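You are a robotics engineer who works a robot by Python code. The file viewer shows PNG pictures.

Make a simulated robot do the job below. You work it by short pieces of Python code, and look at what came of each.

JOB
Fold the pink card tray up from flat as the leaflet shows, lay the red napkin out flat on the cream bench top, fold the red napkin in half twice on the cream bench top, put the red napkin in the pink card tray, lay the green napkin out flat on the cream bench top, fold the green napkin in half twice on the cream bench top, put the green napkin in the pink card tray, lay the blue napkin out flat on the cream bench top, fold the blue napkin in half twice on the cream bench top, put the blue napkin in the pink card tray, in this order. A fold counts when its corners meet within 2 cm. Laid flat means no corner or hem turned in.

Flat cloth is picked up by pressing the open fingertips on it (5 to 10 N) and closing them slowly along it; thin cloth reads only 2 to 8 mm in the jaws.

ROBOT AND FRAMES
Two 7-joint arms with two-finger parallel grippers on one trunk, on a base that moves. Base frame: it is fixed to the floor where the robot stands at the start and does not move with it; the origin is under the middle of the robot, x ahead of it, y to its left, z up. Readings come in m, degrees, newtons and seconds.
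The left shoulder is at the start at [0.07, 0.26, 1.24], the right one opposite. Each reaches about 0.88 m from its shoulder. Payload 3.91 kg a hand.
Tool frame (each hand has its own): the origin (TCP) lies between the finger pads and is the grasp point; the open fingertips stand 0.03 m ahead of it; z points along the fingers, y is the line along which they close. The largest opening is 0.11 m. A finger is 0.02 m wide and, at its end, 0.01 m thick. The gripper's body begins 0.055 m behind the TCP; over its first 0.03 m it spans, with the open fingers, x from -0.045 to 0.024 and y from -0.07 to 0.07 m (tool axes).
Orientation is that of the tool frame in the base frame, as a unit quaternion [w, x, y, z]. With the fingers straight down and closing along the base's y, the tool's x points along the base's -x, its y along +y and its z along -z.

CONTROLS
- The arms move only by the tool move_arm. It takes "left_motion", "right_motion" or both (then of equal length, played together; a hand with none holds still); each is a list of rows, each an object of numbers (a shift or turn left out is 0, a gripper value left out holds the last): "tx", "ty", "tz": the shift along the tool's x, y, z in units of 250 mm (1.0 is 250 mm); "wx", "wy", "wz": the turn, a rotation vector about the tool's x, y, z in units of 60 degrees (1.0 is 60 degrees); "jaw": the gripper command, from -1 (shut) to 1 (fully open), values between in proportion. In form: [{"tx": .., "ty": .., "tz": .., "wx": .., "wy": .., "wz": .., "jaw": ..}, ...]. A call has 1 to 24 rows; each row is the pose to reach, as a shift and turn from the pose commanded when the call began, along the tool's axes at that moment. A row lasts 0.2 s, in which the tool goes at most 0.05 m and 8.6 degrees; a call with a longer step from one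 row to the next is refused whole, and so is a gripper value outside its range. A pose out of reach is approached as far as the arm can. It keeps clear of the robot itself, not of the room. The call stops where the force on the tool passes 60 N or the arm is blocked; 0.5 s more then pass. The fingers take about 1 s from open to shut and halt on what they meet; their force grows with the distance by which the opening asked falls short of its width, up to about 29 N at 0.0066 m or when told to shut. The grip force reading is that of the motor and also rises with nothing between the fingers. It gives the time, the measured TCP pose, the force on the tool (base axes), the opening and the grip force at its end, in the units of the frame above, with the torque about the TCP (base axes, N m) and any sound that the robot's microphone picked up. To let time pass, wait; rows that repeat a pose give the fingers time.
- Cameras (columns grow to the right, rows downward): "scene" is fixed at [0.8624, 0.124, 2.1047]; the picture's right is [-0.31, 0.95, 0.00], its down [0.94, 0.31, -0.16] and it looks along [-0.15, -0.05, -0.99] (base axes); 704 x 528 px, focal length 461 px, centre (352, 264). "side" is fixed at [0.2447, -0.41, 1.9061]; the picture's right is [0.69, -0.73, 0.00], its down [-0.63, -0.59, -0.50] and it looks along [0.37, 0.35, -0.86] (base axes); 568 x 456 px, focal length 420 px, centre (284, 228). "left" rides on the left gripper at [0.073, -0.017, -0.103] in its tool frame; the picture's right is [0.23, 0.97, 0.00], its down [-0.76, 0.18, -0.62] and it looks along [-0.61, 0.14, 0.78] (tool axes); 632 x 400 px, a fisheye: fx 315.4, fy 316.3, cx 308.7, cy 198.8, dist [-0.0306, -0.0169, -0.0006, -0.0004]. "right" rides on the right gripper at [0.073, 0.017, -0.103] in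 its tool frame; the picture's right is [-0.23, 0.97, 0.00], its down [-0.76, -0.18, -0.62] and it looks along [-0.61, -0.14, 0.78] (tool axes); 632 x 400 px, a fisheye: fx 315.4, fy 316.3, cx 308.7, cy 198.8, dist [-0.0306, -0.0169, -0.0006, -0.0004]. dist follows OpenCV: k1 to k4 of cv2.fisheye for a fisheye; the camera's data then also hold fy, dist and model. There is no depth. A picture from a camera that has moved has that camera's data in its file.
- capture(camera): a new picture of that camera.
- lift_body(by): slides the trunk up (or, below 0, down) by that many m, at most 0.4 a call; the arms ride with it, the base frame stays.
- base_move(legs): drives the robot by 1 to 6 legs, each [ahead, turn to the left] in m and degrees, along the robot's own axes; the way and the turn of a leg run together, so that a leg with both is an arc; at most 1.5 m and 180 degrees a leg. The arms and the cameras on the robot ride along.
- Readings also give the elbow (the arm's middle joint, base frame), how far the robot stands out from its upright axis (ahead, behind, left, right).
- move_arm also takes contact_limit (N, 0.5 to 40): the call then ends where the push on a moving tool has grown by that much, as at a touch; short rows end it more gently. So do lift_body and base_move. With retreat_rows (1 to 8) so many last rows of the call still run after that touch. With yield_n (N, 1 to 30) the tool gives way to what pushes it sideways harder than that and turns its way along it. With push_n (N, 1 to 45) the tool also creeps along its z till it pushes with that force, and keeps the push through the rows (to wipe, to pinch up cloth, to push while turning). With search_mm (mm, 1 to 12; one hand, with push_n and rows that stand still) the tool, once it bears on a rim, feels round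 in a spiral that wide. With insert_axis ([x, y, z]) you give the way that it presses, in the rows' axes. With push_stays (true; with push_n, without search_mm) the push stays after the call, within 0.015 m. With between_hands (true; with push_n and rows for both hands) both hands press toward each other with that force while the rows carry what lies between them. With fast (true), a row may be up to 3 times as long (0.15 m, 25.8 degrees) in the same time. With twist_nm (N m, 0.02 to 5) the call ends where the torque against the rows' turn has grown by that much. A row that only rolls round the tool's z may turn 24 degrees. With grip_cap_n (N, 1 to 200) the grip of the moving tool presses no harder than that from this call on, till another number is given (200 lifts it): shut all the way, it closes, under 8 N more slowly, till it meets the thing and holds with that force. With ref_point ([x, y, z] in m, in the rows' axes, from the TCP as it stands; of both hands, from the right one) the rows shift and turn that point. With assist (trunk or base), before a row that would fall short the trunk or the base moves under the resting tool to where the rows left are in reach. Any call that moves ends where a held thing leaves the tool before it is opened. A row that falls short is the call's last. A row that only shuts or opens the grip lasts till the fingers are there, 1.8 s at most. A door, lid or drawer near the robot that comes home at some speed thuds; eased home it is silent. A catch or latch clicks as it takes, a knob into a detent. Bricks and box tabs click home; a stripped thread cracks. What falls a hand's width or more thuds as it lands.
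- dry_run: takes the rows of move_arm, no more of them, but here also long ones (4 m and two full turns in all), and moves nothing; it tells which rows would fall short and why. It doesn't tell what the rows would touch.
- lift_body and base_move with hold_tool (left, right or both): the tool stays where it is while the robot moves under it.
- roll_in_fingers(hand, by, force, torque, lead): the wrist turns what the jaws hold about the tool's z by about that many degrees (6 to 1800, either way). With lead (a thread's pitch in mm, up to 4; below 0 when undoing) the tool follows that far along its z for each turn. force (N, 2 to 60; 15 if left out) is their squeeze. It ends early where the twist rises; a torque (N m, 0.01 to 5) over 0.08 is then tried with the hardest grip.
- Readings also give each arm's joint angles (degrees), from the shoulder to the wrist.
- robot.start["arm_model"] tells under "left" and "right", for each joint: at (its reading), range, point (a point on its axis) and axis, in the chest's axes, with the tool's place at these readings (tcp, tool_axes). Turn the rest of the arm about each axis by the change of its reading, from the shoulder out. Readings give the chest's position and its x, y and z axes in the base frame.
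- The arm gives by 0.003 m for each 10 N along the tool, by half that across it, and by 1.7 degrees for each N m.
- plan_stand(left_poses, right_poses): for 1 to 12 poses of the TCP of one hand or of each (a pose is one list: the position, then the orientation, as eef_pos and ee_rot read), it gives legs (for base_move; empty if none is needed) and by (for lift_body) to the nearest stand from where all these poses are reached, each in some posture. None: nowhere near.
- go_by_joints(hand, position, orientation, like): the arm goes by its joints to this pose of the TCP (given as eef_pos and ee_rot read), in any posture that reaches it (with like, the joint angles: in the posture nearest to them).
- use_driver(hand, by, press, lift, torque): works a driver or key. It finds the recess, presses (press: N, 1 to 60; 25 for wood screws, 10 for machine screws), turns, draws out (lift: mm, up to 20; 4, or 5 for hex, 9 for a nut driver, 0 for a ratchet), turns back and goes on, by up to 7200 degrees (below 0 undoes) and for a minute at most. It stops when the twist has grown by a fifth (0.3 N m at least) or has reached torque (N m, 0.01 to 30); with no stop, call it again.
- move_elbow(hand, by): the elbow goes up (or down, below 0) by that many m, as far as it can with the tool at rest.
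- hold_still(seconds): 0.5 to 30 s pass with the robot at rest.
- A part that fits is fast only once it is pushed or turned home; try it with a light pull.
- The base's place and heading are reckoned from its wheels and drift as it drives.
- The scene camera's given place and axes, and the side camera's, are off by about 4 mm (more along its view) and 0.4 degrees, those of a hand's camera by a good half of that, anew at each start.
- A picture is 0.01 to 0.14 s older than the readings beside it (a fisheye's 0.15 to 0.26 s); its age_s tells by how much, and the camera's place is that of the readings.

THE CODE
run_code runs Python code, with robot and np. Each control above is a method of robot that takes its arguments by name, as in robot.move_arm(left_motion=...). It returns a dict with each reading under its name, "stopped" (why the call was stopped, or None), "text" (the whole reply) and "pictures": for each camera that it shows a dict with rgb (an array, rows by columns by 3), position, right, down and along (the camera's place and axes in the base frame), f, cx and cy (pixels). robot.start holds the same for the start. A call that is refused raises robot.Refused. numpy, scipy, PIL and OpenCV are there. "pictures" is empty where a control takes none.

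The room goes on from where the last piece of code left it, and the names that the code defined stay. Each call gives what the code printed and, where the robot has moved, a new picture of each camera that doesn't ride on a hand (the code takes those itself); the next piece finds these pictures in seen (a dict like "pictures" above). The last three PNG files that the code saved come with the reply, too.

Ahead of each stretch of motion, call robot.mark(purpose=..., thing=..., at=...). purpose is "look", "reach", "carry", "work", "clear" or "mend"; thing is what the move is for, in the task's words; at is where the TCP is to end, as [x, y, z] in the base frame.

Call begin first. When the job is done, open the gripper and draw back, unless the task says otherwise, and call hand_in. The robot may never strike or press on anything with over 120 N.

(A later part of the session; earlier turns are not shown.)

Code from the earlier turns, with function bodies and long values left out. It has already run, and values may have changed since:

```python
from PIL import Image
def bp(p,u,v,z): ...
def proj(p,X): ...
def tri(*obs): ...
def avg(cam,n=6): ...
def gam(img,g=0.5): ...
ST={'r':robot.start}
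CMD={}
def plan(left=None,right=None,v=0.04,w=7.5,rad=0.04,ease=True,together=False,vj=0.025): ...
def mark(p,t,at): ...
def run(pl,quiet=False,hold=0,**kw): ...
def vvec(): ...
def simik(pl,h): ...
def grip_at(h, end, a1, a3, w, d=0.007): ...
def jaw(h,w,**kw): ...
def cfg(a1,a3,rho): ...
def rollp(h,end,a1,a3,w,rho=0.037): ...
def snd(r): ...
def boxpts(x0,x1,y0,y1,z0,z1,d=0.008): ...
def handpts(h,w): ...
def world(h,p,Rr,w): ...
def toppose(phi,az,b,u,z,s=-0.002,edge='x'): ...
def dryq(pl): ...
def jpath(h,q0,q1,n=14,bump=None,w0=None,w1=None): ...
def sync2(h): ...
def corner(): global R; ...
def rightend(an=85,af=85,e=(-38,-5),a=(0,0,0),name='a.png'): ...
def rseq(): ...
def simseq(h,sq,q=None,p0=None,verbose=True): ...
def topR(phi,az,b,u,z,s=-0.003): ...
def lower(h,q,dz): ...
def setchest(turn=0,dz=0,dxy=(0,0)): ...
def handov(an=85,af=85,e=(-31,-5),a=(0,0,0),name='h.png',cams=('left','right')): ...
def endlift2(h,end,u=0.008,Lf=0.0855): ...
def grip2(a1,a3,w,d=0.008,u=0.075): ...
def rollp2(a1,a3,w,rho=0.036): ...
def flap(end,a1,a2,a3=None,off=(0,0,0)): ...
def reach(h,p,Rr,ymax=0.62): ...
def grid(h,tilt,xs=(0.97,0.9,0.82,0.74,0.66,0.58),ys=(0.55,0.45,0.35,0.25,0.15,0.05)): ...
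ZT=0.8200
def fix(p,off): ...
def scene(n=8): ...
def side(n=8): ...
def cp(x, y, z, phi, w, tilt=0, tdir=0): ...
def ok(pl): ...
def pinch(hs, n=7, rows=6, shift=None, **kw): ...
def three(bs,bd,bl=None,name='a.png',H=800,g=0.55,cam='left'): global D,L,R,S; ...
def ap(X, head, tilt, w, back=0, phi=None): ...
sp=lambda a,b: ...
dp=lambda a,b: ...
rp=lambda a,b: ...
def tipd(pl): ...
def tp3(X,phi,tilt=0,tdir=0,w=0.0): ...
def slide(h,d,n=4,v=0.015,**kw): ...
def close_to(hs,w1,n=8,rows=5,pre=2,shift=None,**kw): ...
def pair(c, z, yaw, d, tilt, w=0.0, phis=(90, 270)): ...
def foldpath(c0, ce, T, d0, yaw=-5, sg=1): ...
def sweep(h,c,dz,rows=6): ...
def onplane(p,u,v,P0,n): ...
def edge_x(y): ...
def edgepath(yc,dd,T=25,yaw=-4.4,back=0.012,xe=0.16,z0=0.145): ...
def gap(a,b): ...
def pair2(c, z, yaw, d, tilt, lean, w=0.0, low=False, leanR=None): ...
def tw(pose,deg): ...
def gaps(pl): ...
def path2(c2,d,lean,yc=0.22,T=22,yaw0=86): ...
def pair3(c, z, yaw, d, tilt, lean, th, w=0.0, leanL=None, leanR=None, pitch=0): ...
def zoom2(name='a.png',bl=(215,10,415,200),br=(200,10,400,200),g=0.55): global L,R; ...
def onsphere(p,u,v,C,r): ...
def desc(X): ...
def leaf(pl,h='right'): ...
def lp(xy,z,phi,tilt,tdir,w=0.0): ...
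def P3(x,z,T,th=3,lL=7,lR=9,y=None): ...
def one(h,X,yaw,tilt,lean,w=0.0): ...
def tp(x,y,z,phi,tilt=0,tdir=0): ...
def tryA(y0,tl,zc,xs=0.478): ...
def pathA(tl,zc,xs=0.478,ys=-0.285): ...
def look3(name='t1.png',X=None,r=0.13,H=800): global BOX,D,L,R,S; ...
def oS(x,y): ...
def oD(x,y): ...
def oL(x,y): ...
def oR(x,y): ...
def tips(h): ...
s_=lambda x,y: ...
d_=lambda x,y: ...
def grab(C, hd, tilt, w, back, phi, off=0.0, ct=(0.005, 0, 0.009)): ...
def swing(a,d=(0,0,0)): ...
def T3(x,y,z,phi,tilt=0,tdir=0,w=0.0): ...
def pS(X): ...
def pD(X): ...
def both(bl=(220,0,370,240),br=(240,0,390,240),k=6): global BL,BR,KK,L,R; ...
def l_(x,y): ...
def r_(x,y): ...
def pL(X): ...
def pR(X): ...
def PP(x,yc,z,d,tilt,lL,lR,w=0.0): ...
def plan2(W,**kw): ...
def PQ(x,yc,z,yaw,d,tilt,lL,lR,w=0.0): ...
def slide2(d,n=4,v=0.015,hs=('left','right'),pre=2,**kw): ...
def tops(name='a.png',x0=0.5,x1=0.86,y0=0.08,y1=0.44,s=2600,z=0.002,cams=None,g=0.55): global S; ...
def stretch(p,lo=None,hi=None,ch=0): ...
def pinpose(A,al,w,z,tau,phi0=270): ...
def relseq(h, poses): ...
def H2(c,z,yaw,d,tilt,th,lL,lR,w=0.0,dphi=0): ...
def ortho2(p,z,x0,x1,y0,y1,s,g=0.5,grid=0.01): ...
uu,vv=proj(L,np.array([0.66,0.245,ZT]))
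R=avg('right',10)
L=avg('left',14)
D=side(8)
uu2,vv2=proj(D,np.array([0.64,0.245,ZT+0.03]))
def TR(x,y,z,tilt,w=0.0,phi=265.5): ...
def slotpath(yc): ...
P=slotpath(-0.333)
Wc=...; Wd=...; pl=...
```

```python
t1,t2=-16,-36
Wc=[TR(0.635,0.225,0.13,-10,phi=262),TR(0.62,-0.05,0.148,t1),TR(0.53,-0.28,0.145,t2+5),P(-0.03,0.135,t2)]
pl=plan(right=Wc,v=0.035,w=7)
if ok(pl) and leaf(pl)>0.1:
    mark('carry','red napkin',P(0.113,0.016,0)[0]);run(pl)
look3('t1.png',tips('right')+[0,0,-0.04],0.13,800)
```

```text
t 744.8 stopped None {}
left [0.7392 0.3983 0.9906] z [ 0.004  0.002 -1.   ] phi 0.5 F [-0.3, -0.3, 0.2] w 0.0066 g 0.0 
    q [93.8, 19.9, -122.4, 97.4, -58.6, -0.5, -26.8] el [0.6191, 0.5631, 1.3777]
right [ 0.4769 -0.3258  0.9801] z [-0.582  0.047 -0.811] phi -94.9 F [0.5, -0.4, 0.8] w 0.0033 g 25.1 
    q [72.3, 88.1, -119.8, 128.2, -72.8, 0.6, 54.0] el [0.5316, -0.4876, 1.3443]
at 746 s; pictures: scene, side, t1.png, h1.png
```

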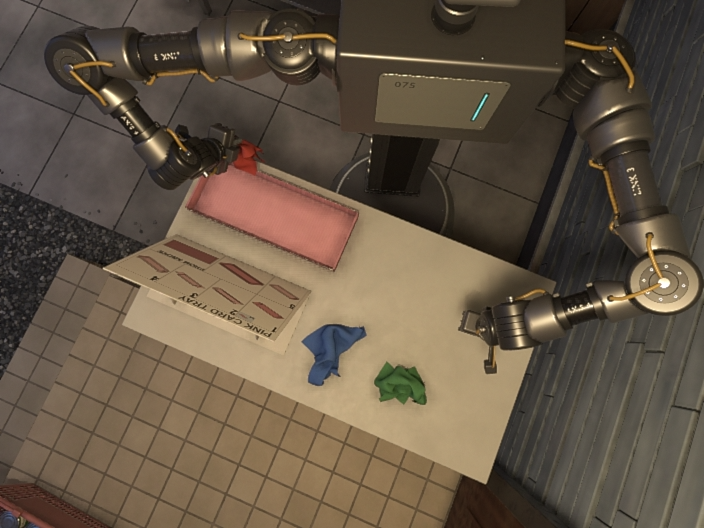

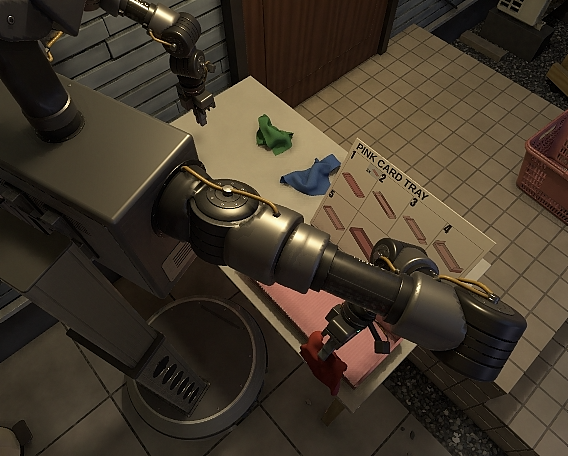

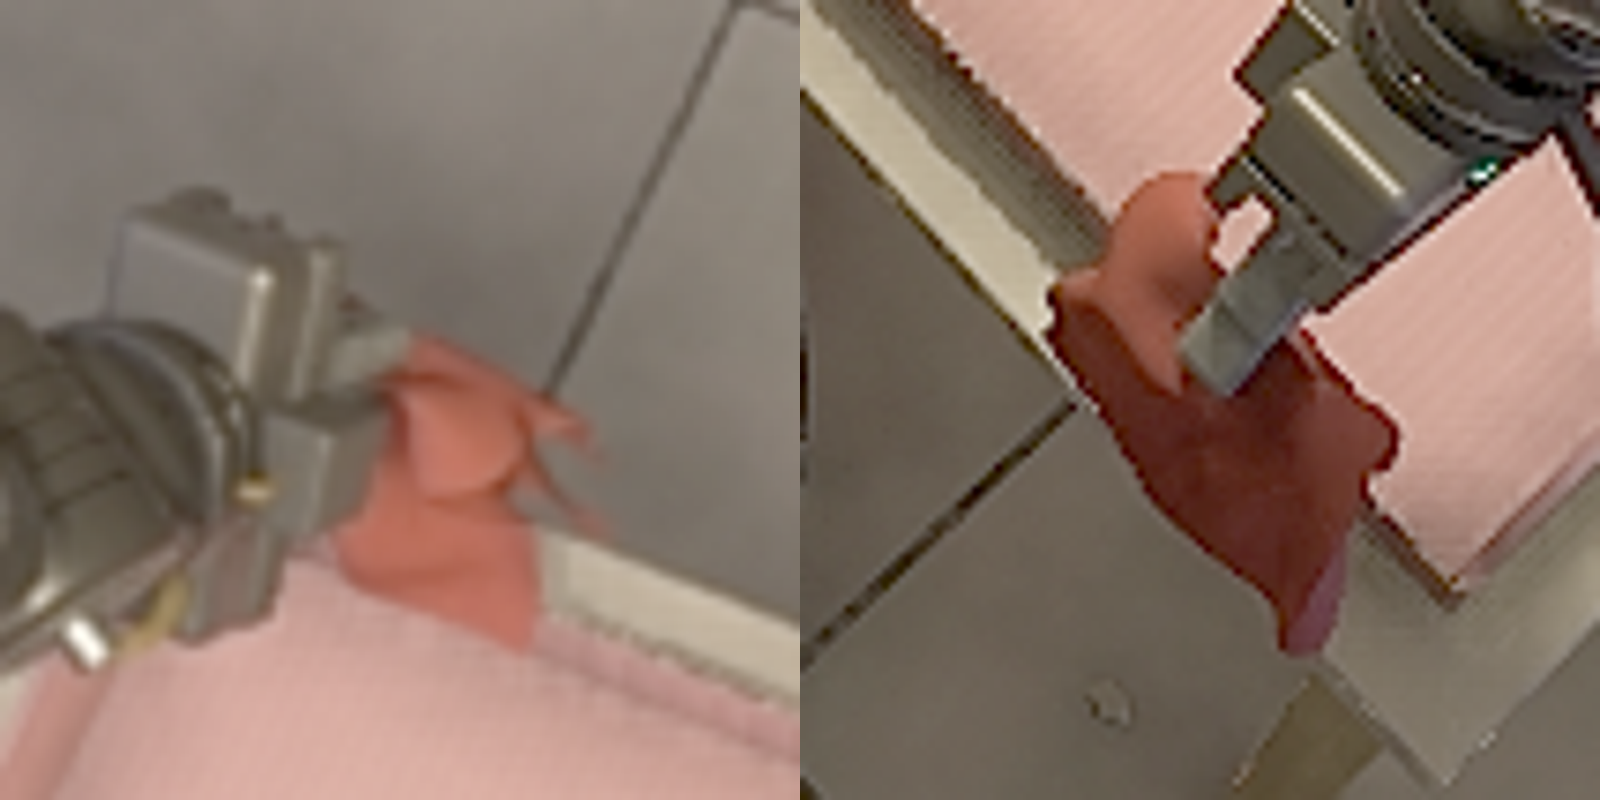

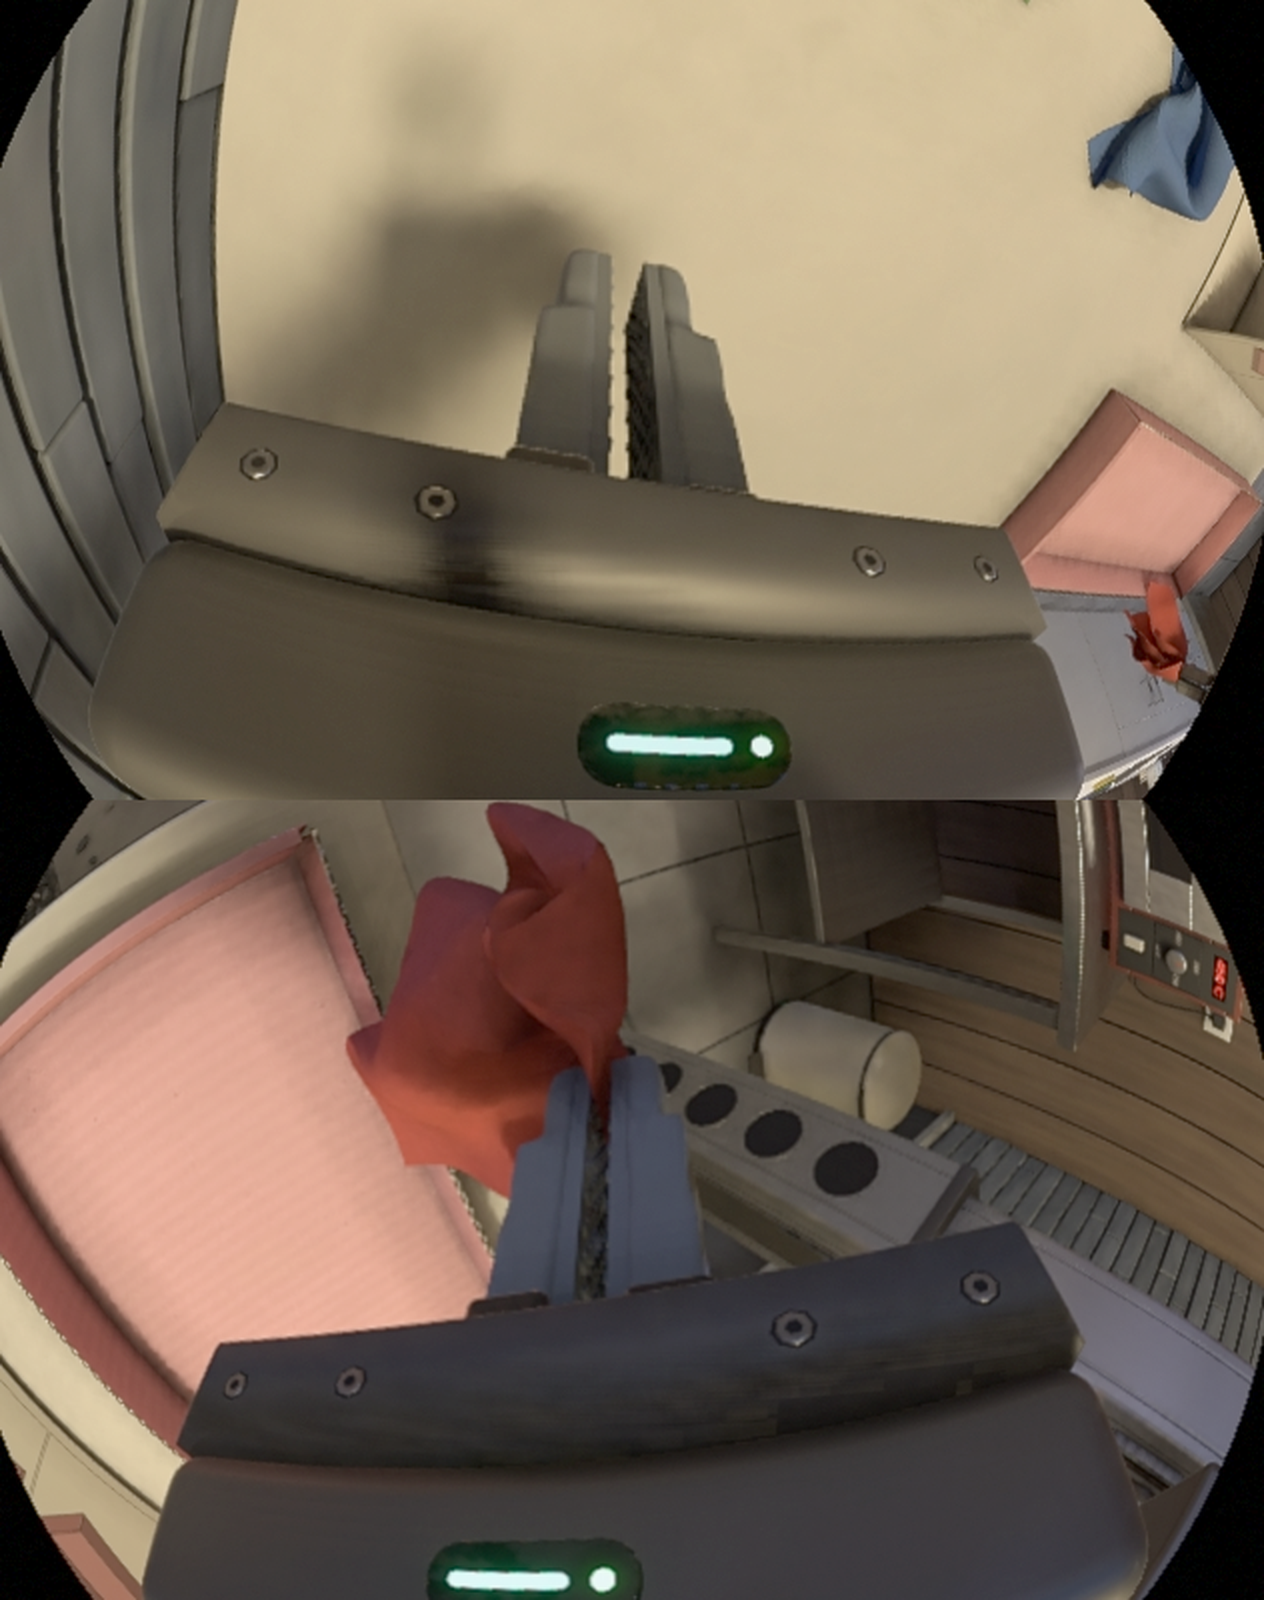

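```python
L=avg('left',16);R=avg('right',10);S=scene(10);D=side(10)
a=Image.fromarray(gam(L['rgb'],0.55)).crop((545,270,625,360)).resize((960,1080),Image.LANCZOS)
b=Image.fromarray(gam(R['rgb'],0.55)).crop((160,0,340,205)).resize((948,1080),Image.LANCZOS)
im=Image.new('RGB',(1908,1080));im.paste(a,(0,0));im.paste(b,(960,0));im.save('h1.png')
a=Image.fromarray(gam(S['rgb'],0.55)).crop((220,125,280,185)).resize((960,960),Image.BICUBIC);b=Image.fromarray(gam(D['rgb'],0.45)).crop((288,322,368,402)).resize((960,960),Image.BICUBIC)
im=Image.new('RGB',(1920,960));im.paste(a,(0,0));im.paste(b,(960,0));im.save('t1.png');print(tips('right'))
```

```text
[ 0.4594 -0.3244  0.9558]
at 746 s; pictures: h1.png, t1.png
```

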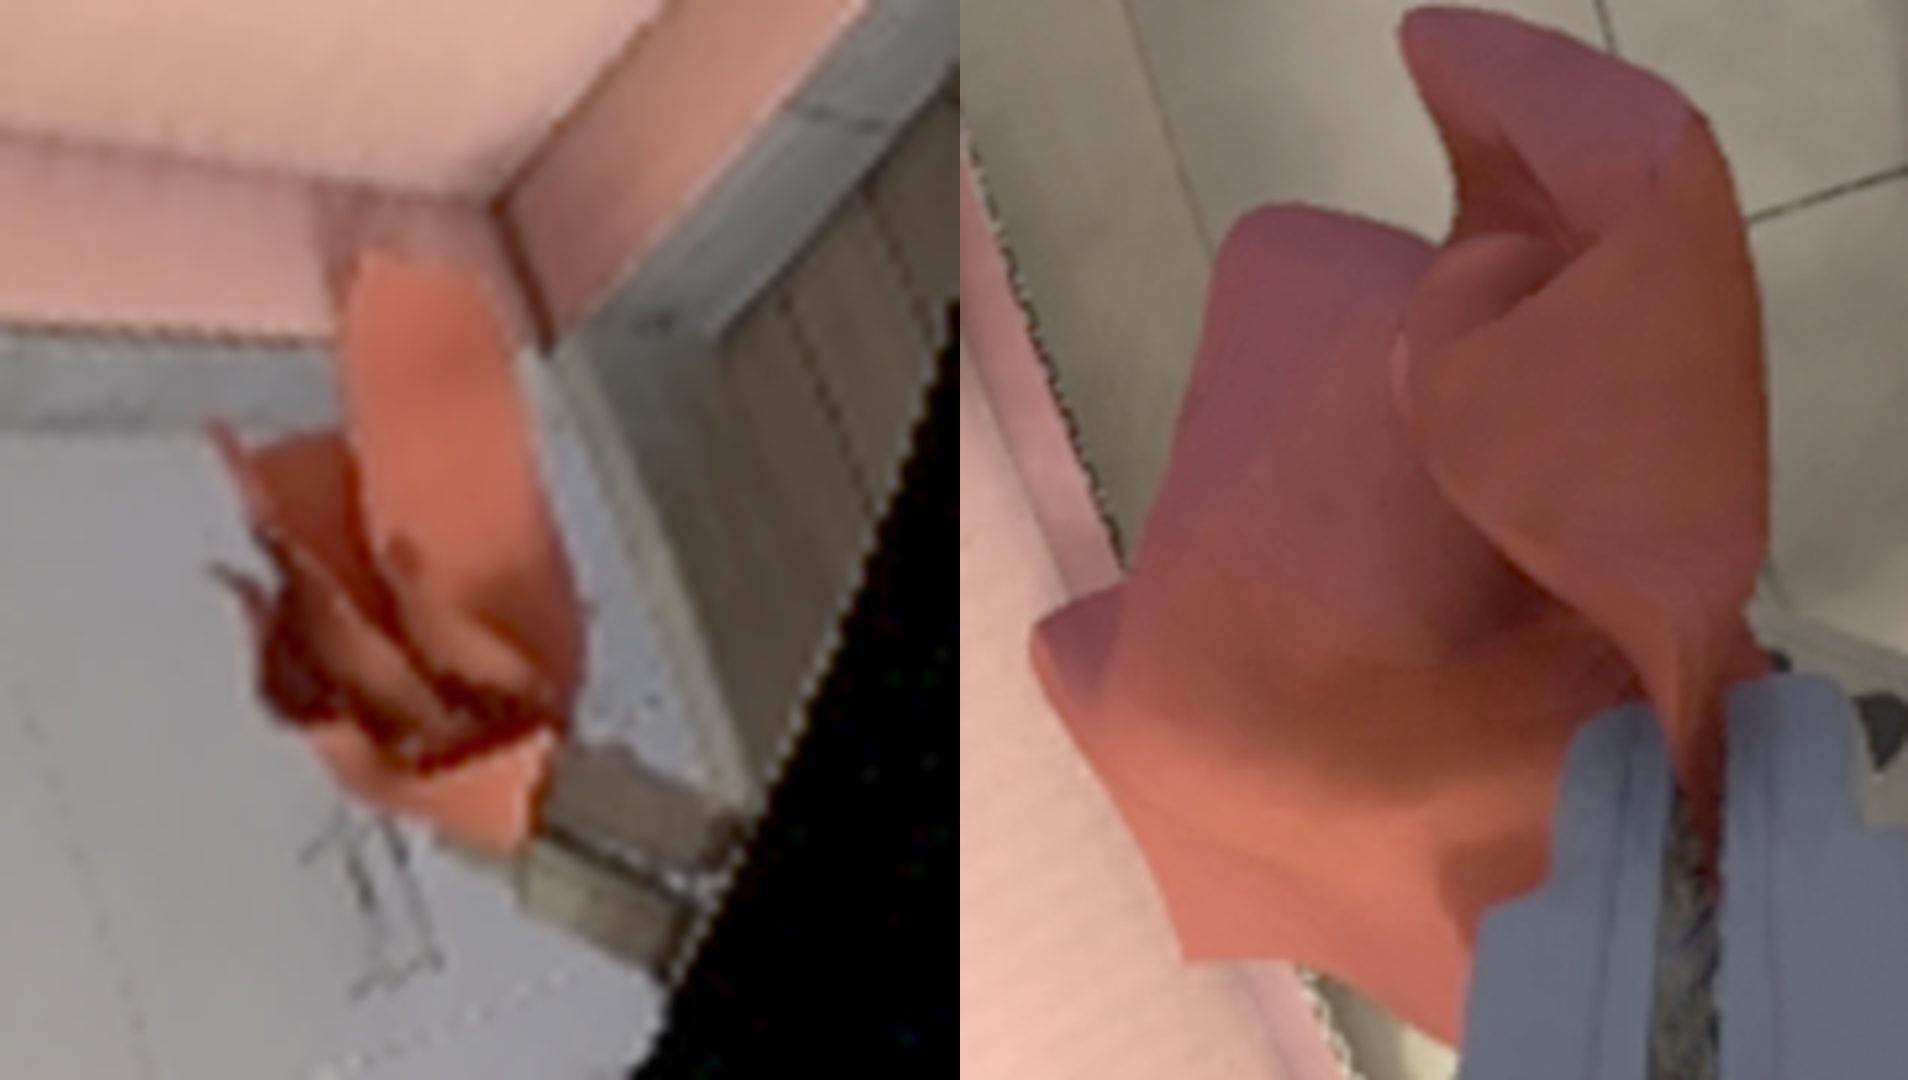

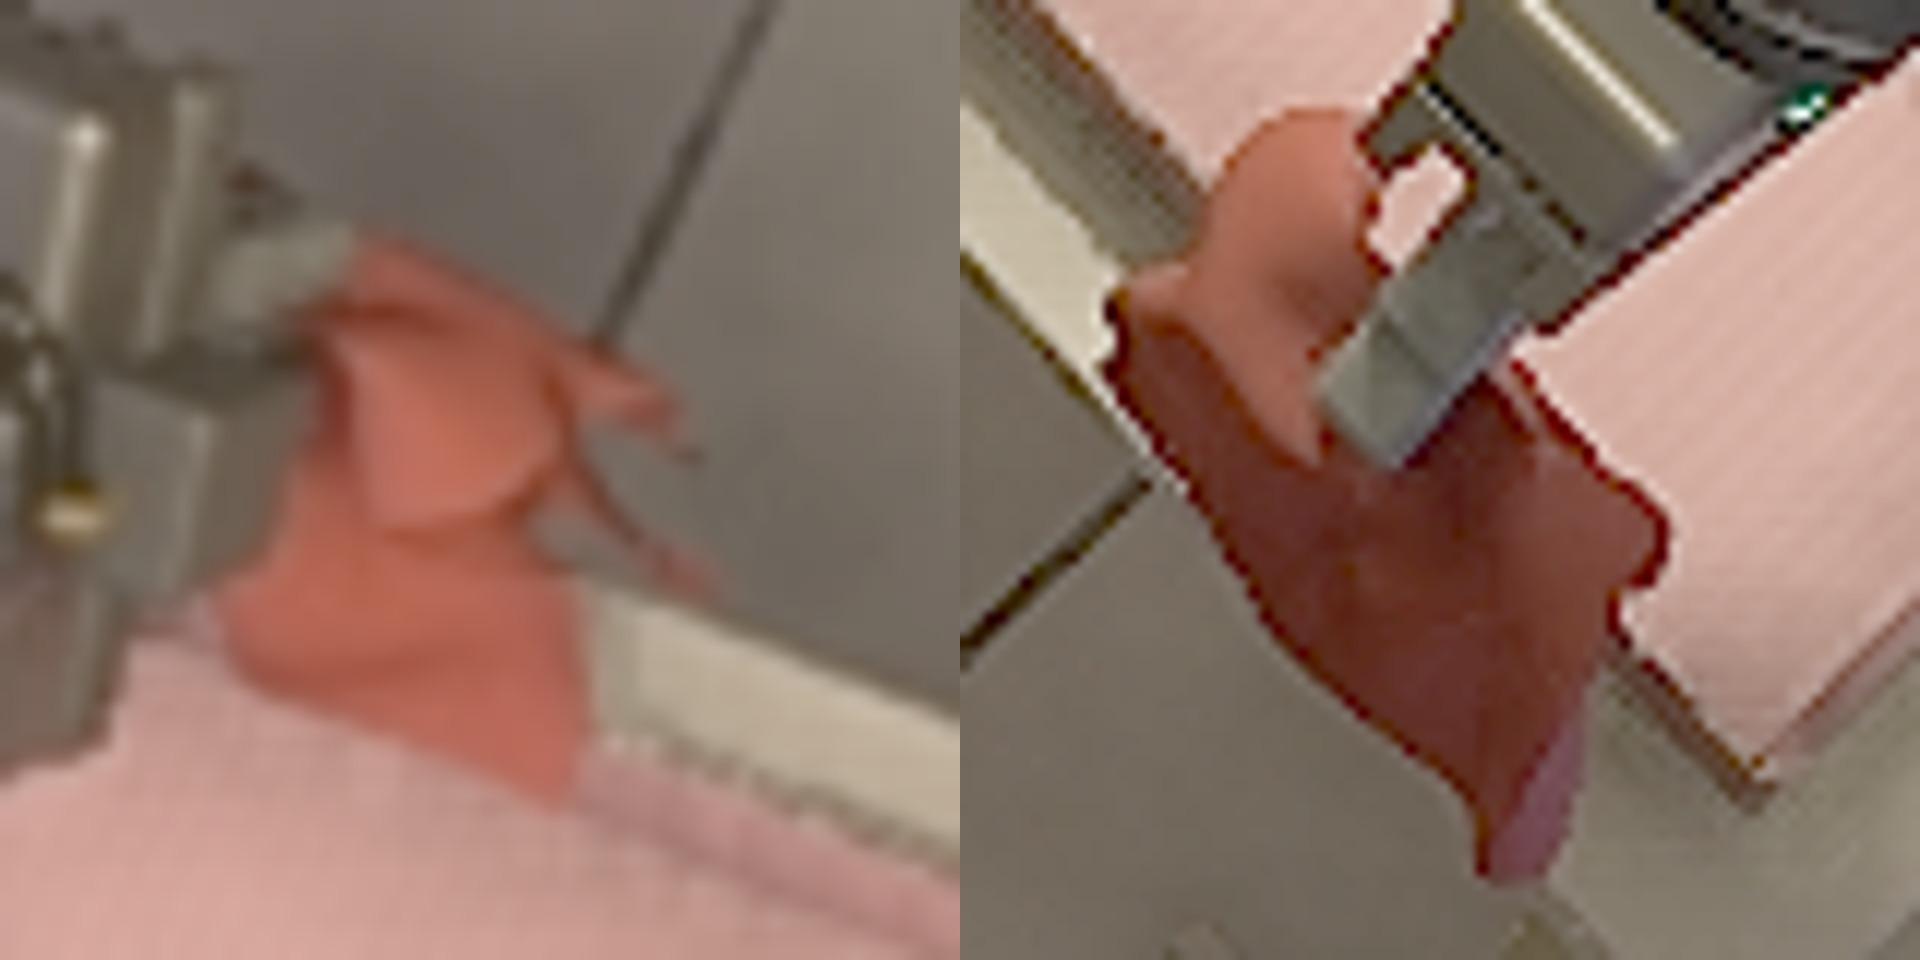

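```python
t=tips('right')
for nm,obs in (('bottom hem',((S,255,175),(R,202.7,182.5),(L,575,291.3))),('mid',((S,265,161.9),(L,562.5,305.8))),('top',((S,263.4,153.4),(L,562.9,317.5))),('top fold',((R,160+(1420-960)/5.27,15/5.27),(D,288+(1510-960)/12,322+880/12)))):
    X,e=tri(*obs);print(nm,X-[0,0,ZT],e,np.linalg.norm(X-t).round(3),(X-t).round(3))
for z in (0.04,0.05,0.06,0.07): print(z,bp(R,160+(1035-960)/5.27,635/5.27,ZT+z),bp(R,160+(1260-960)/5.27,210/5.27,ZT+z),bp(S,220+230/16,125+650/16,ZT+z))
```

```text
bottom hem [ 0.5039 -0.2837  0.0283] [0.0011, 0.0011, 0.0001] 0.123 [ 0.044  0.041 -0.107]
mid [ 0.461  -0.2674  0.0373] [0.0012, 0.0012] 0.114 [ 0.002  0.057 -0.098]
top [ 0.4465 -0.2725  0.0616] [0.0011, 0.0011] 0.091 [-0.013  0.052 -0.074]
top fold [ 0.4297 -0.3937  0.0663] [0.0027, 0.0027] 0.103 [-0.03  -0.069 -0.069]
0.04 [ 0.5006 -0.3433  0.86  ] [ 0.449  -0.3792  0.86  ] [ 0.498  -0.3448  0.86  ]
0.05 [ 0.5014 -0.346   0.87  ] [ 0.4522 -0.3803  0.87  ] [ 0.5008 -0.3411  0.87  ]
0.06 [ 0.5022 -0.3488  0.88  ] [ 0.4553 -0.3813  0.88  ] [ 0.5037 -0.3374  0.88  ]
0.07 [ 0.5029 -0.3515  0.89  ] [ 0.4585 -0.3824  0.89  ] [ 0.5065 -0.3336  0.89  ]
at 746 s; pictures: none, as the robot has not moved
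```

```python
W=[P(-0.033,0.162,-38),P(-0.05,0.158,-40),P(-0.05,0.118,-38)]
pl=plan(right=W,v=0.02,w=5,rad=0.012)
if ok(pl):
    mark('carry','red napkin',P(0.113,0.016,0)[0]);run(pl,quiet=True)
L=avg('left',10);R=avg('right',6);S=scene(6);D=side(6)
a=Image.fromarray(gam(L['rgb'],0.55)).crop((540,270,620,360)).resize((960,1080),Image.LANCZOS)
b=Image.fromarray(gam(R['rgb'],0.55)).crop((160,0,340,205)).resize((948,1080),Image.LANCZOS)
im=Image.new('RGB',(1908,1080));im.paste(a,(0,0));im.paste(b,(960,0));im.save('h1.png')
a=Image.fromarray(gam(S['rgb'],0.55)).crop((220,120,280,180)).resize((960,960),Image.BICUBIC);b=Image.fromarray(gam(D['rgb'],0.45)).crop((283,327,363,407)).resize((960,960),Image.BICUBIC)
im=Image.new('RGB',(1920,960));im.paste(a,(0,0));im.paste(b,(960,0));im.save('t1.png');print(tips('right'))
```

```text
[ 0.4398 -0.322   0.939 ]
at 748 s; pictures: scene, side, h1.png, t1.png
```

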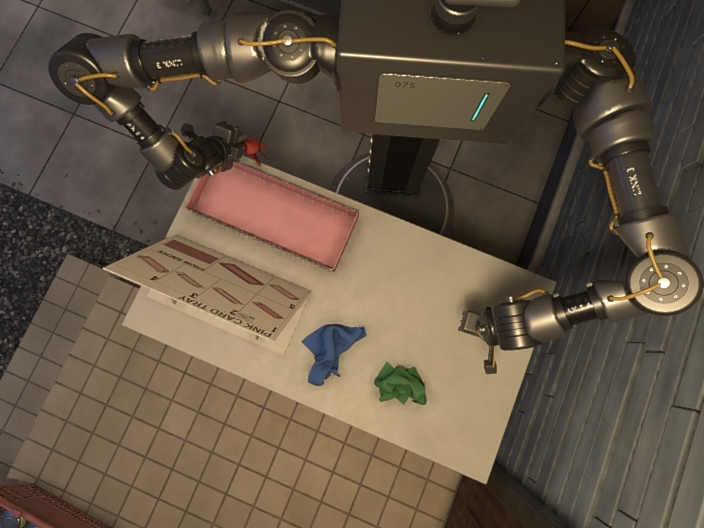

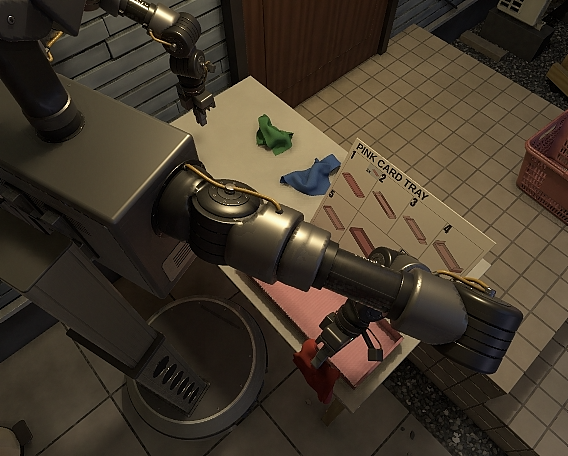

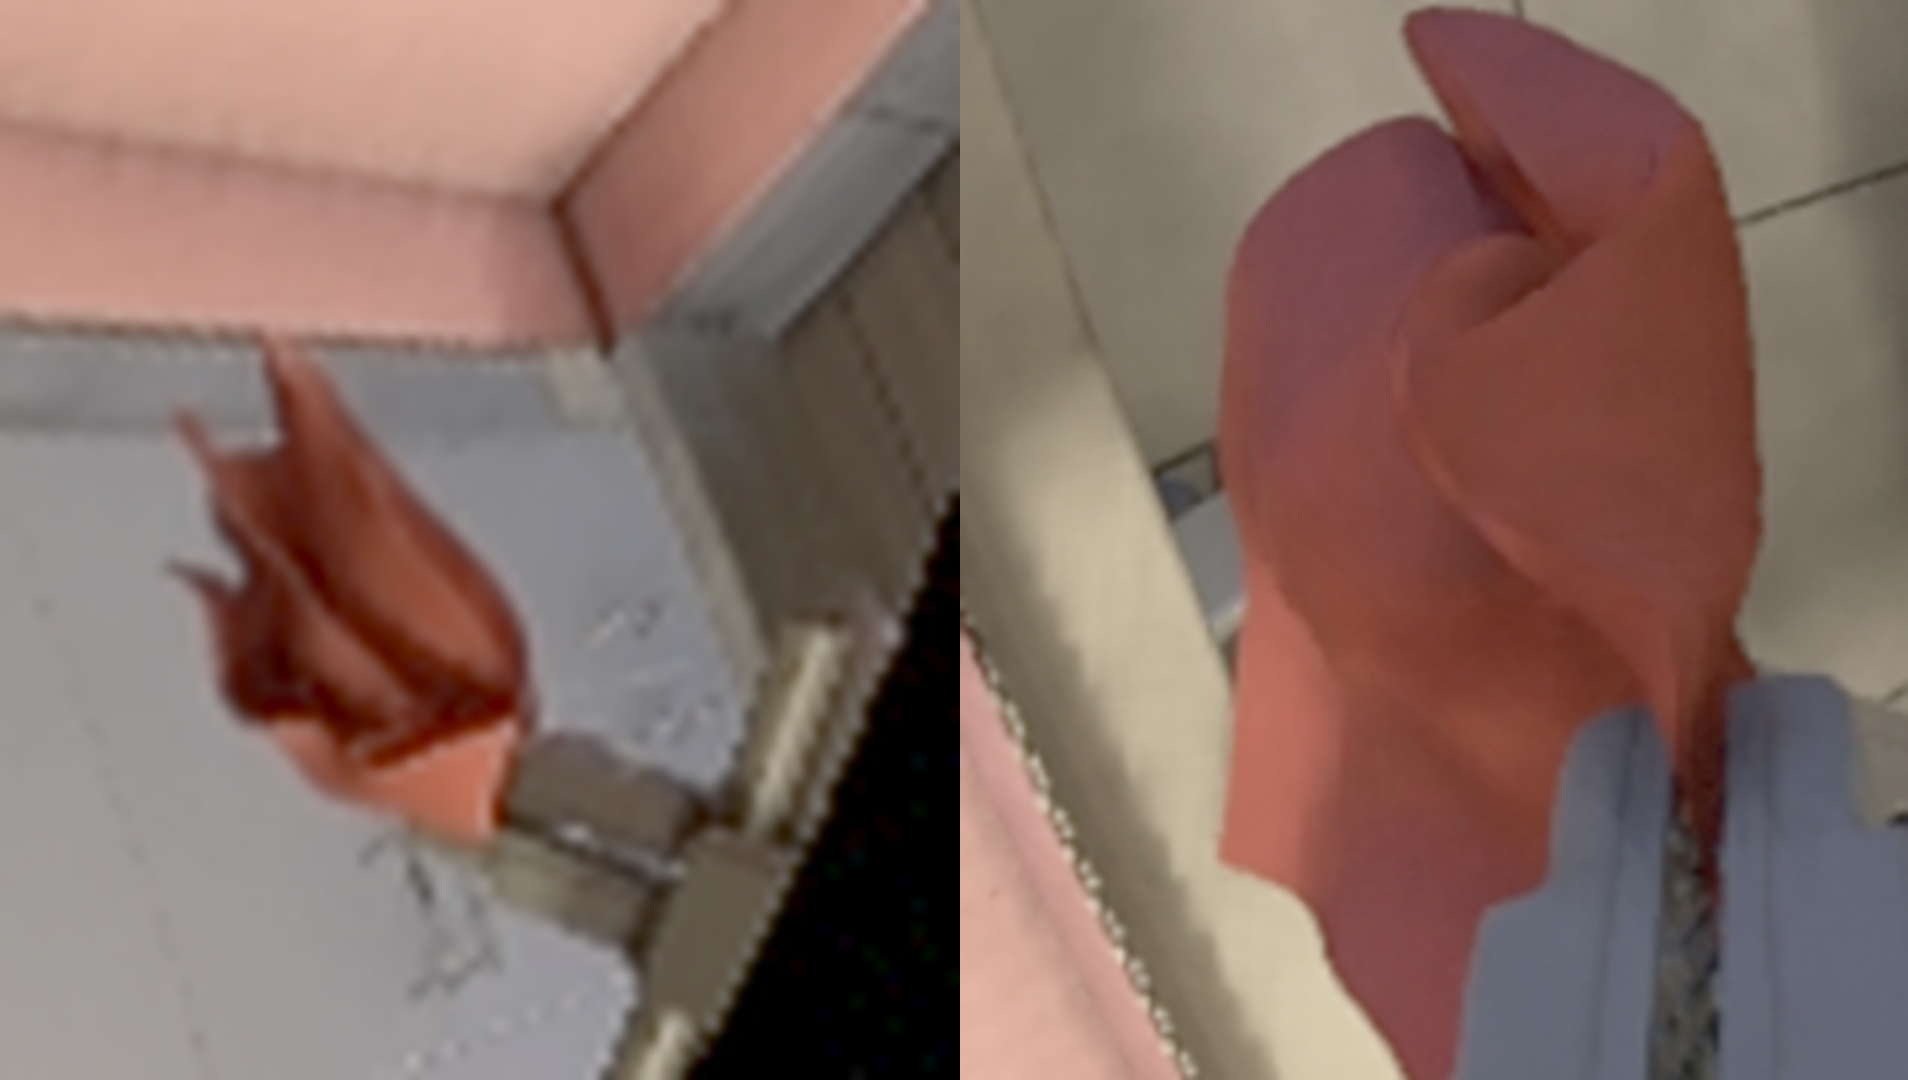

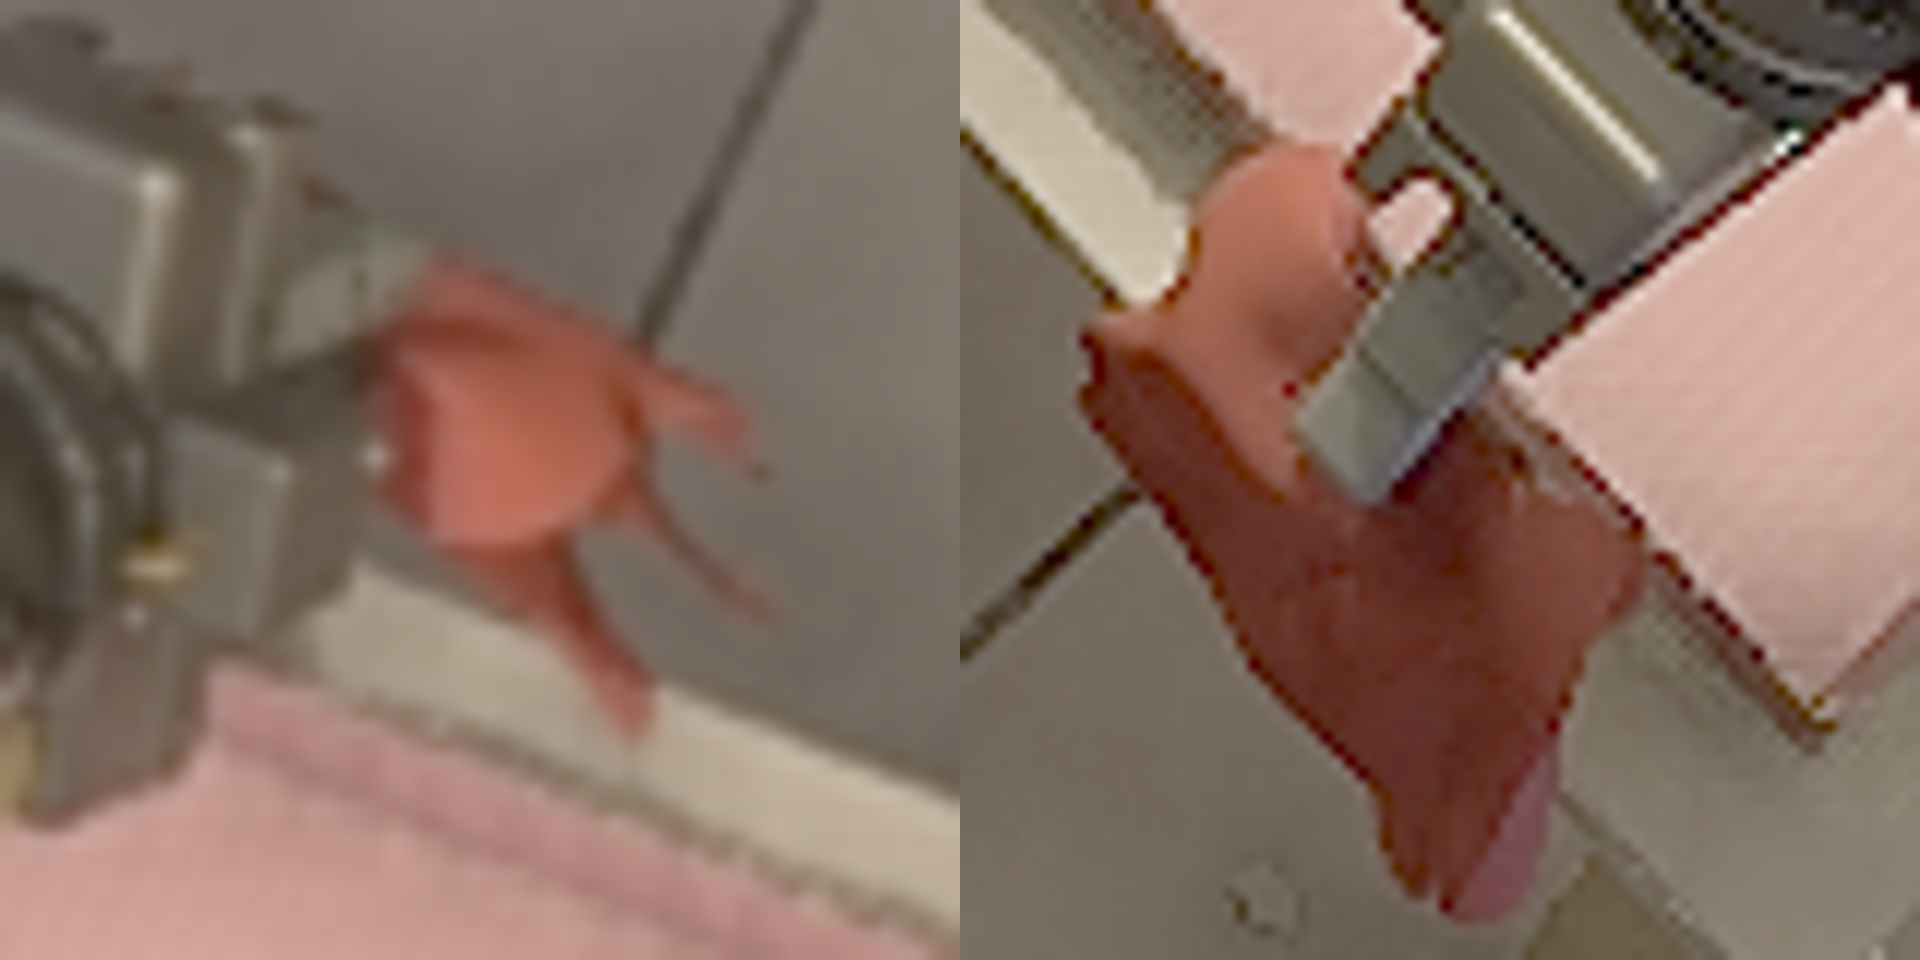

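```python
W=[P(-0.02,0.102,-33),P(0.035,0.078,-22),P(0.095,0.055,-8),P(0.122,0.035,-2),P(0.124,0.016,2)]
pl=plan(right=W,v=0.022,w=5,rad=0.015)
if ok(pl) and leaf(pl)>0.1:
    mark('carry','red napkin',W[-1][0]);run(pl)
def traypic(yc=-0.335,r=0.1):
    global L,R,S,D
    R=avg('right',8);S=scene(8);D=side(8)
    ims=[ortho2(p,0.004,0.47,0.69,yc-r,yc+r,3200,0.55,0.02) for p in (S,D,R)]
    im=Image.new('RGB',(sum(i.width for i in ims),ims[0].height))
    for k,i in enumerate(ims): im.paste(i,(k*i.width,0))
    im.save('a.png');Image.fromarray(gam(R['rgb'],0.55)).crop((100,0,600,280)).resize((1750,980),Image.LANCZOS).save('h1.png')
traypic()
```

```text
t 750.9 stopped None {}
left [0.7398 0.3992 0.9897] z [ 0.004  0.002 -1.   ] phi 0.5 F [1.1, 0.0, -0.5] w 0.0066 g 0.0 
    q [93.7, 19.9, -122.4, 97.4, -58.6, -0.5, -26.8] el [0.6191, 0.5631, 1.3777]
right [ 0.6135 -0.3373  0.8669] z [ 0.038 -0.006 -0.999] phi -94.9 F [0.4, 0.5, 0.7] w 0.0033 g 25.2 
    q [56.9, 82.9, -119.1, 115.3, -29.7, -27.3, 36.4] el [0.5472, -0.4789, 1.3207]
at 751 s; pictures: scene, side, a.png, h1.png
```

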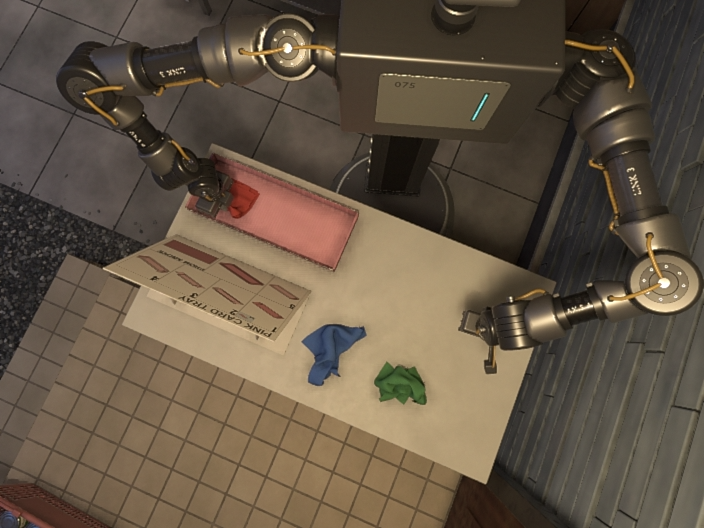

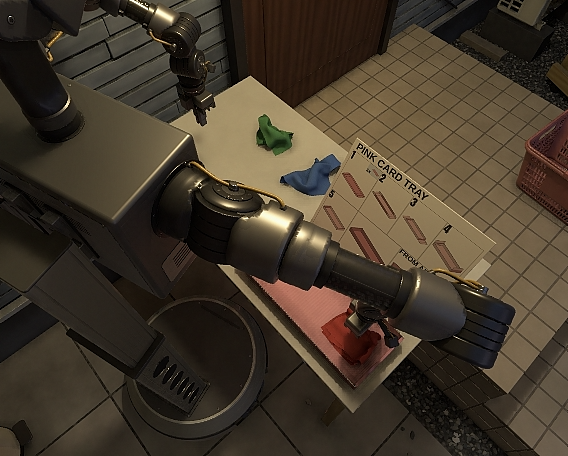

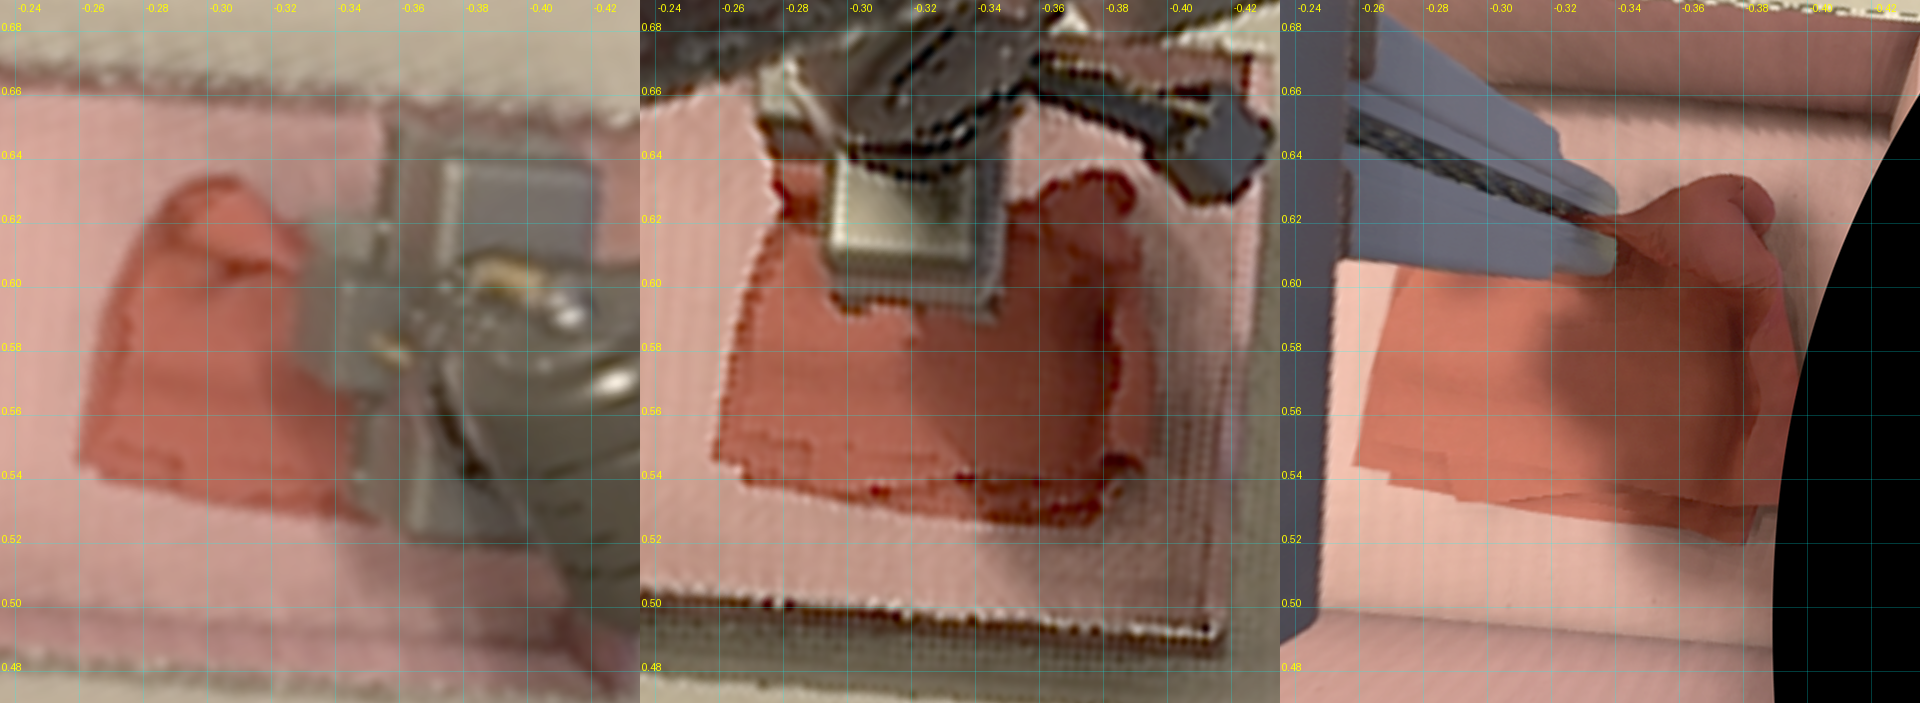

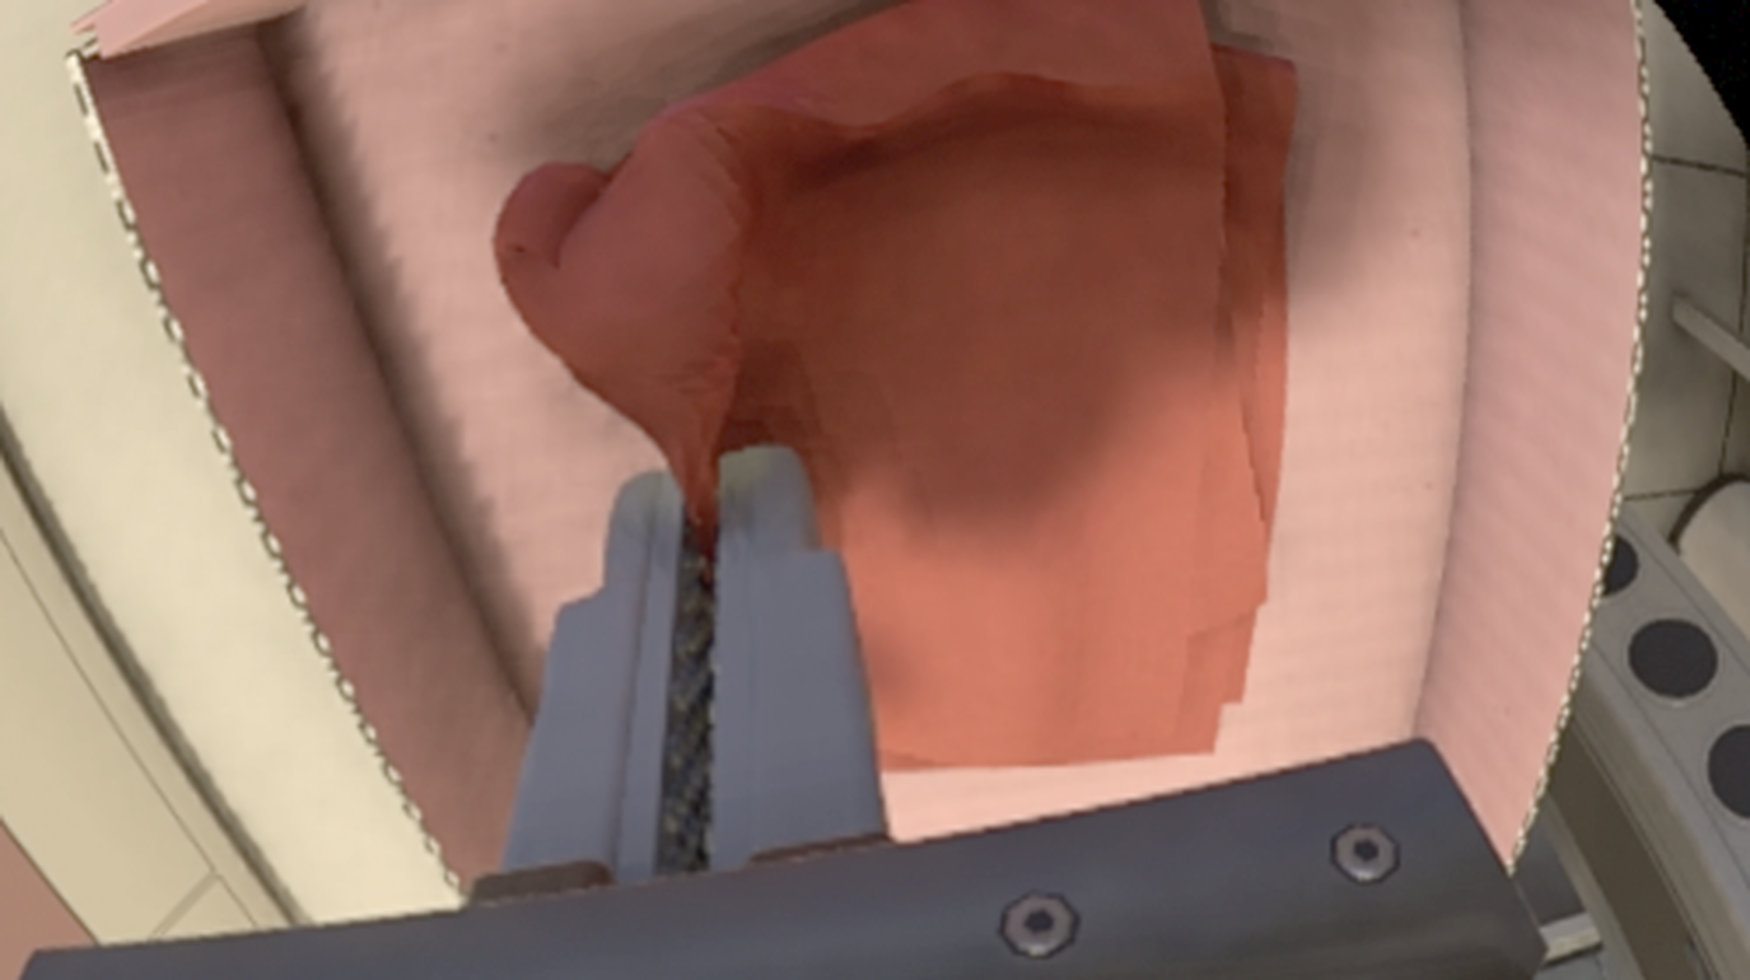

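```python
mark('carry','red napkin',P(0.108,0.005,0)[0])
run(plan(right=[P(0.123,0.007,0)],v=0.01),quiet=True)
slide('right',[-0.017,0.001,0],3.5,0.009);print(tips('right'),ST['r']['right_contact_force'])
t=tips('right')
W=[TR(t[0]+0.004,t[1],0.012,0,0.022),TR(t[0]+0.022,t[1]-0.001,0.02,0,0.024),TR(t[0]+0.02,t[1]-0.001,0.06,0,0.03),TR(0.585,-0.335,0.10,0,0.05)]
mark('clear','red napkin',W[-1][0]);pl=plan(right=W,v=0.02,rad=0.01,vj=0.012)
if ok(pl): run(pl,grip_cap_n=200)
traypic()
```

```text
[ 0.5952 -0.3342  0.8277] [1.4, -0.2, 1.7]
t 755.7 stopped None {}
left [0.7398 0.3991 0.9897] z [ 0.004  0.002 -1.   ] phi 0.5 F [0.5, -0.2, -0.1] w 0.0066 g 0.0 
    q [93.7, 19.9, -122.4, 97.4, -58.6, -0.5, -26.8] el [0.6191, 0.5631, 1.3777]
right [ 0.5856 -0.3356  0.9499] z [ 0.003 -0.003 -1.   ] phi -94.3 F [0.3, -0.4, -0.2] w 0.0499 g 0.0 
    q [62.5, 94.6, -110.9, 129.4, -47.8, -26.6, 41.8] el [0.4966, -0.4994, 1.365]
at 756 s; pictures: scene, side, a.png, h1.png
```

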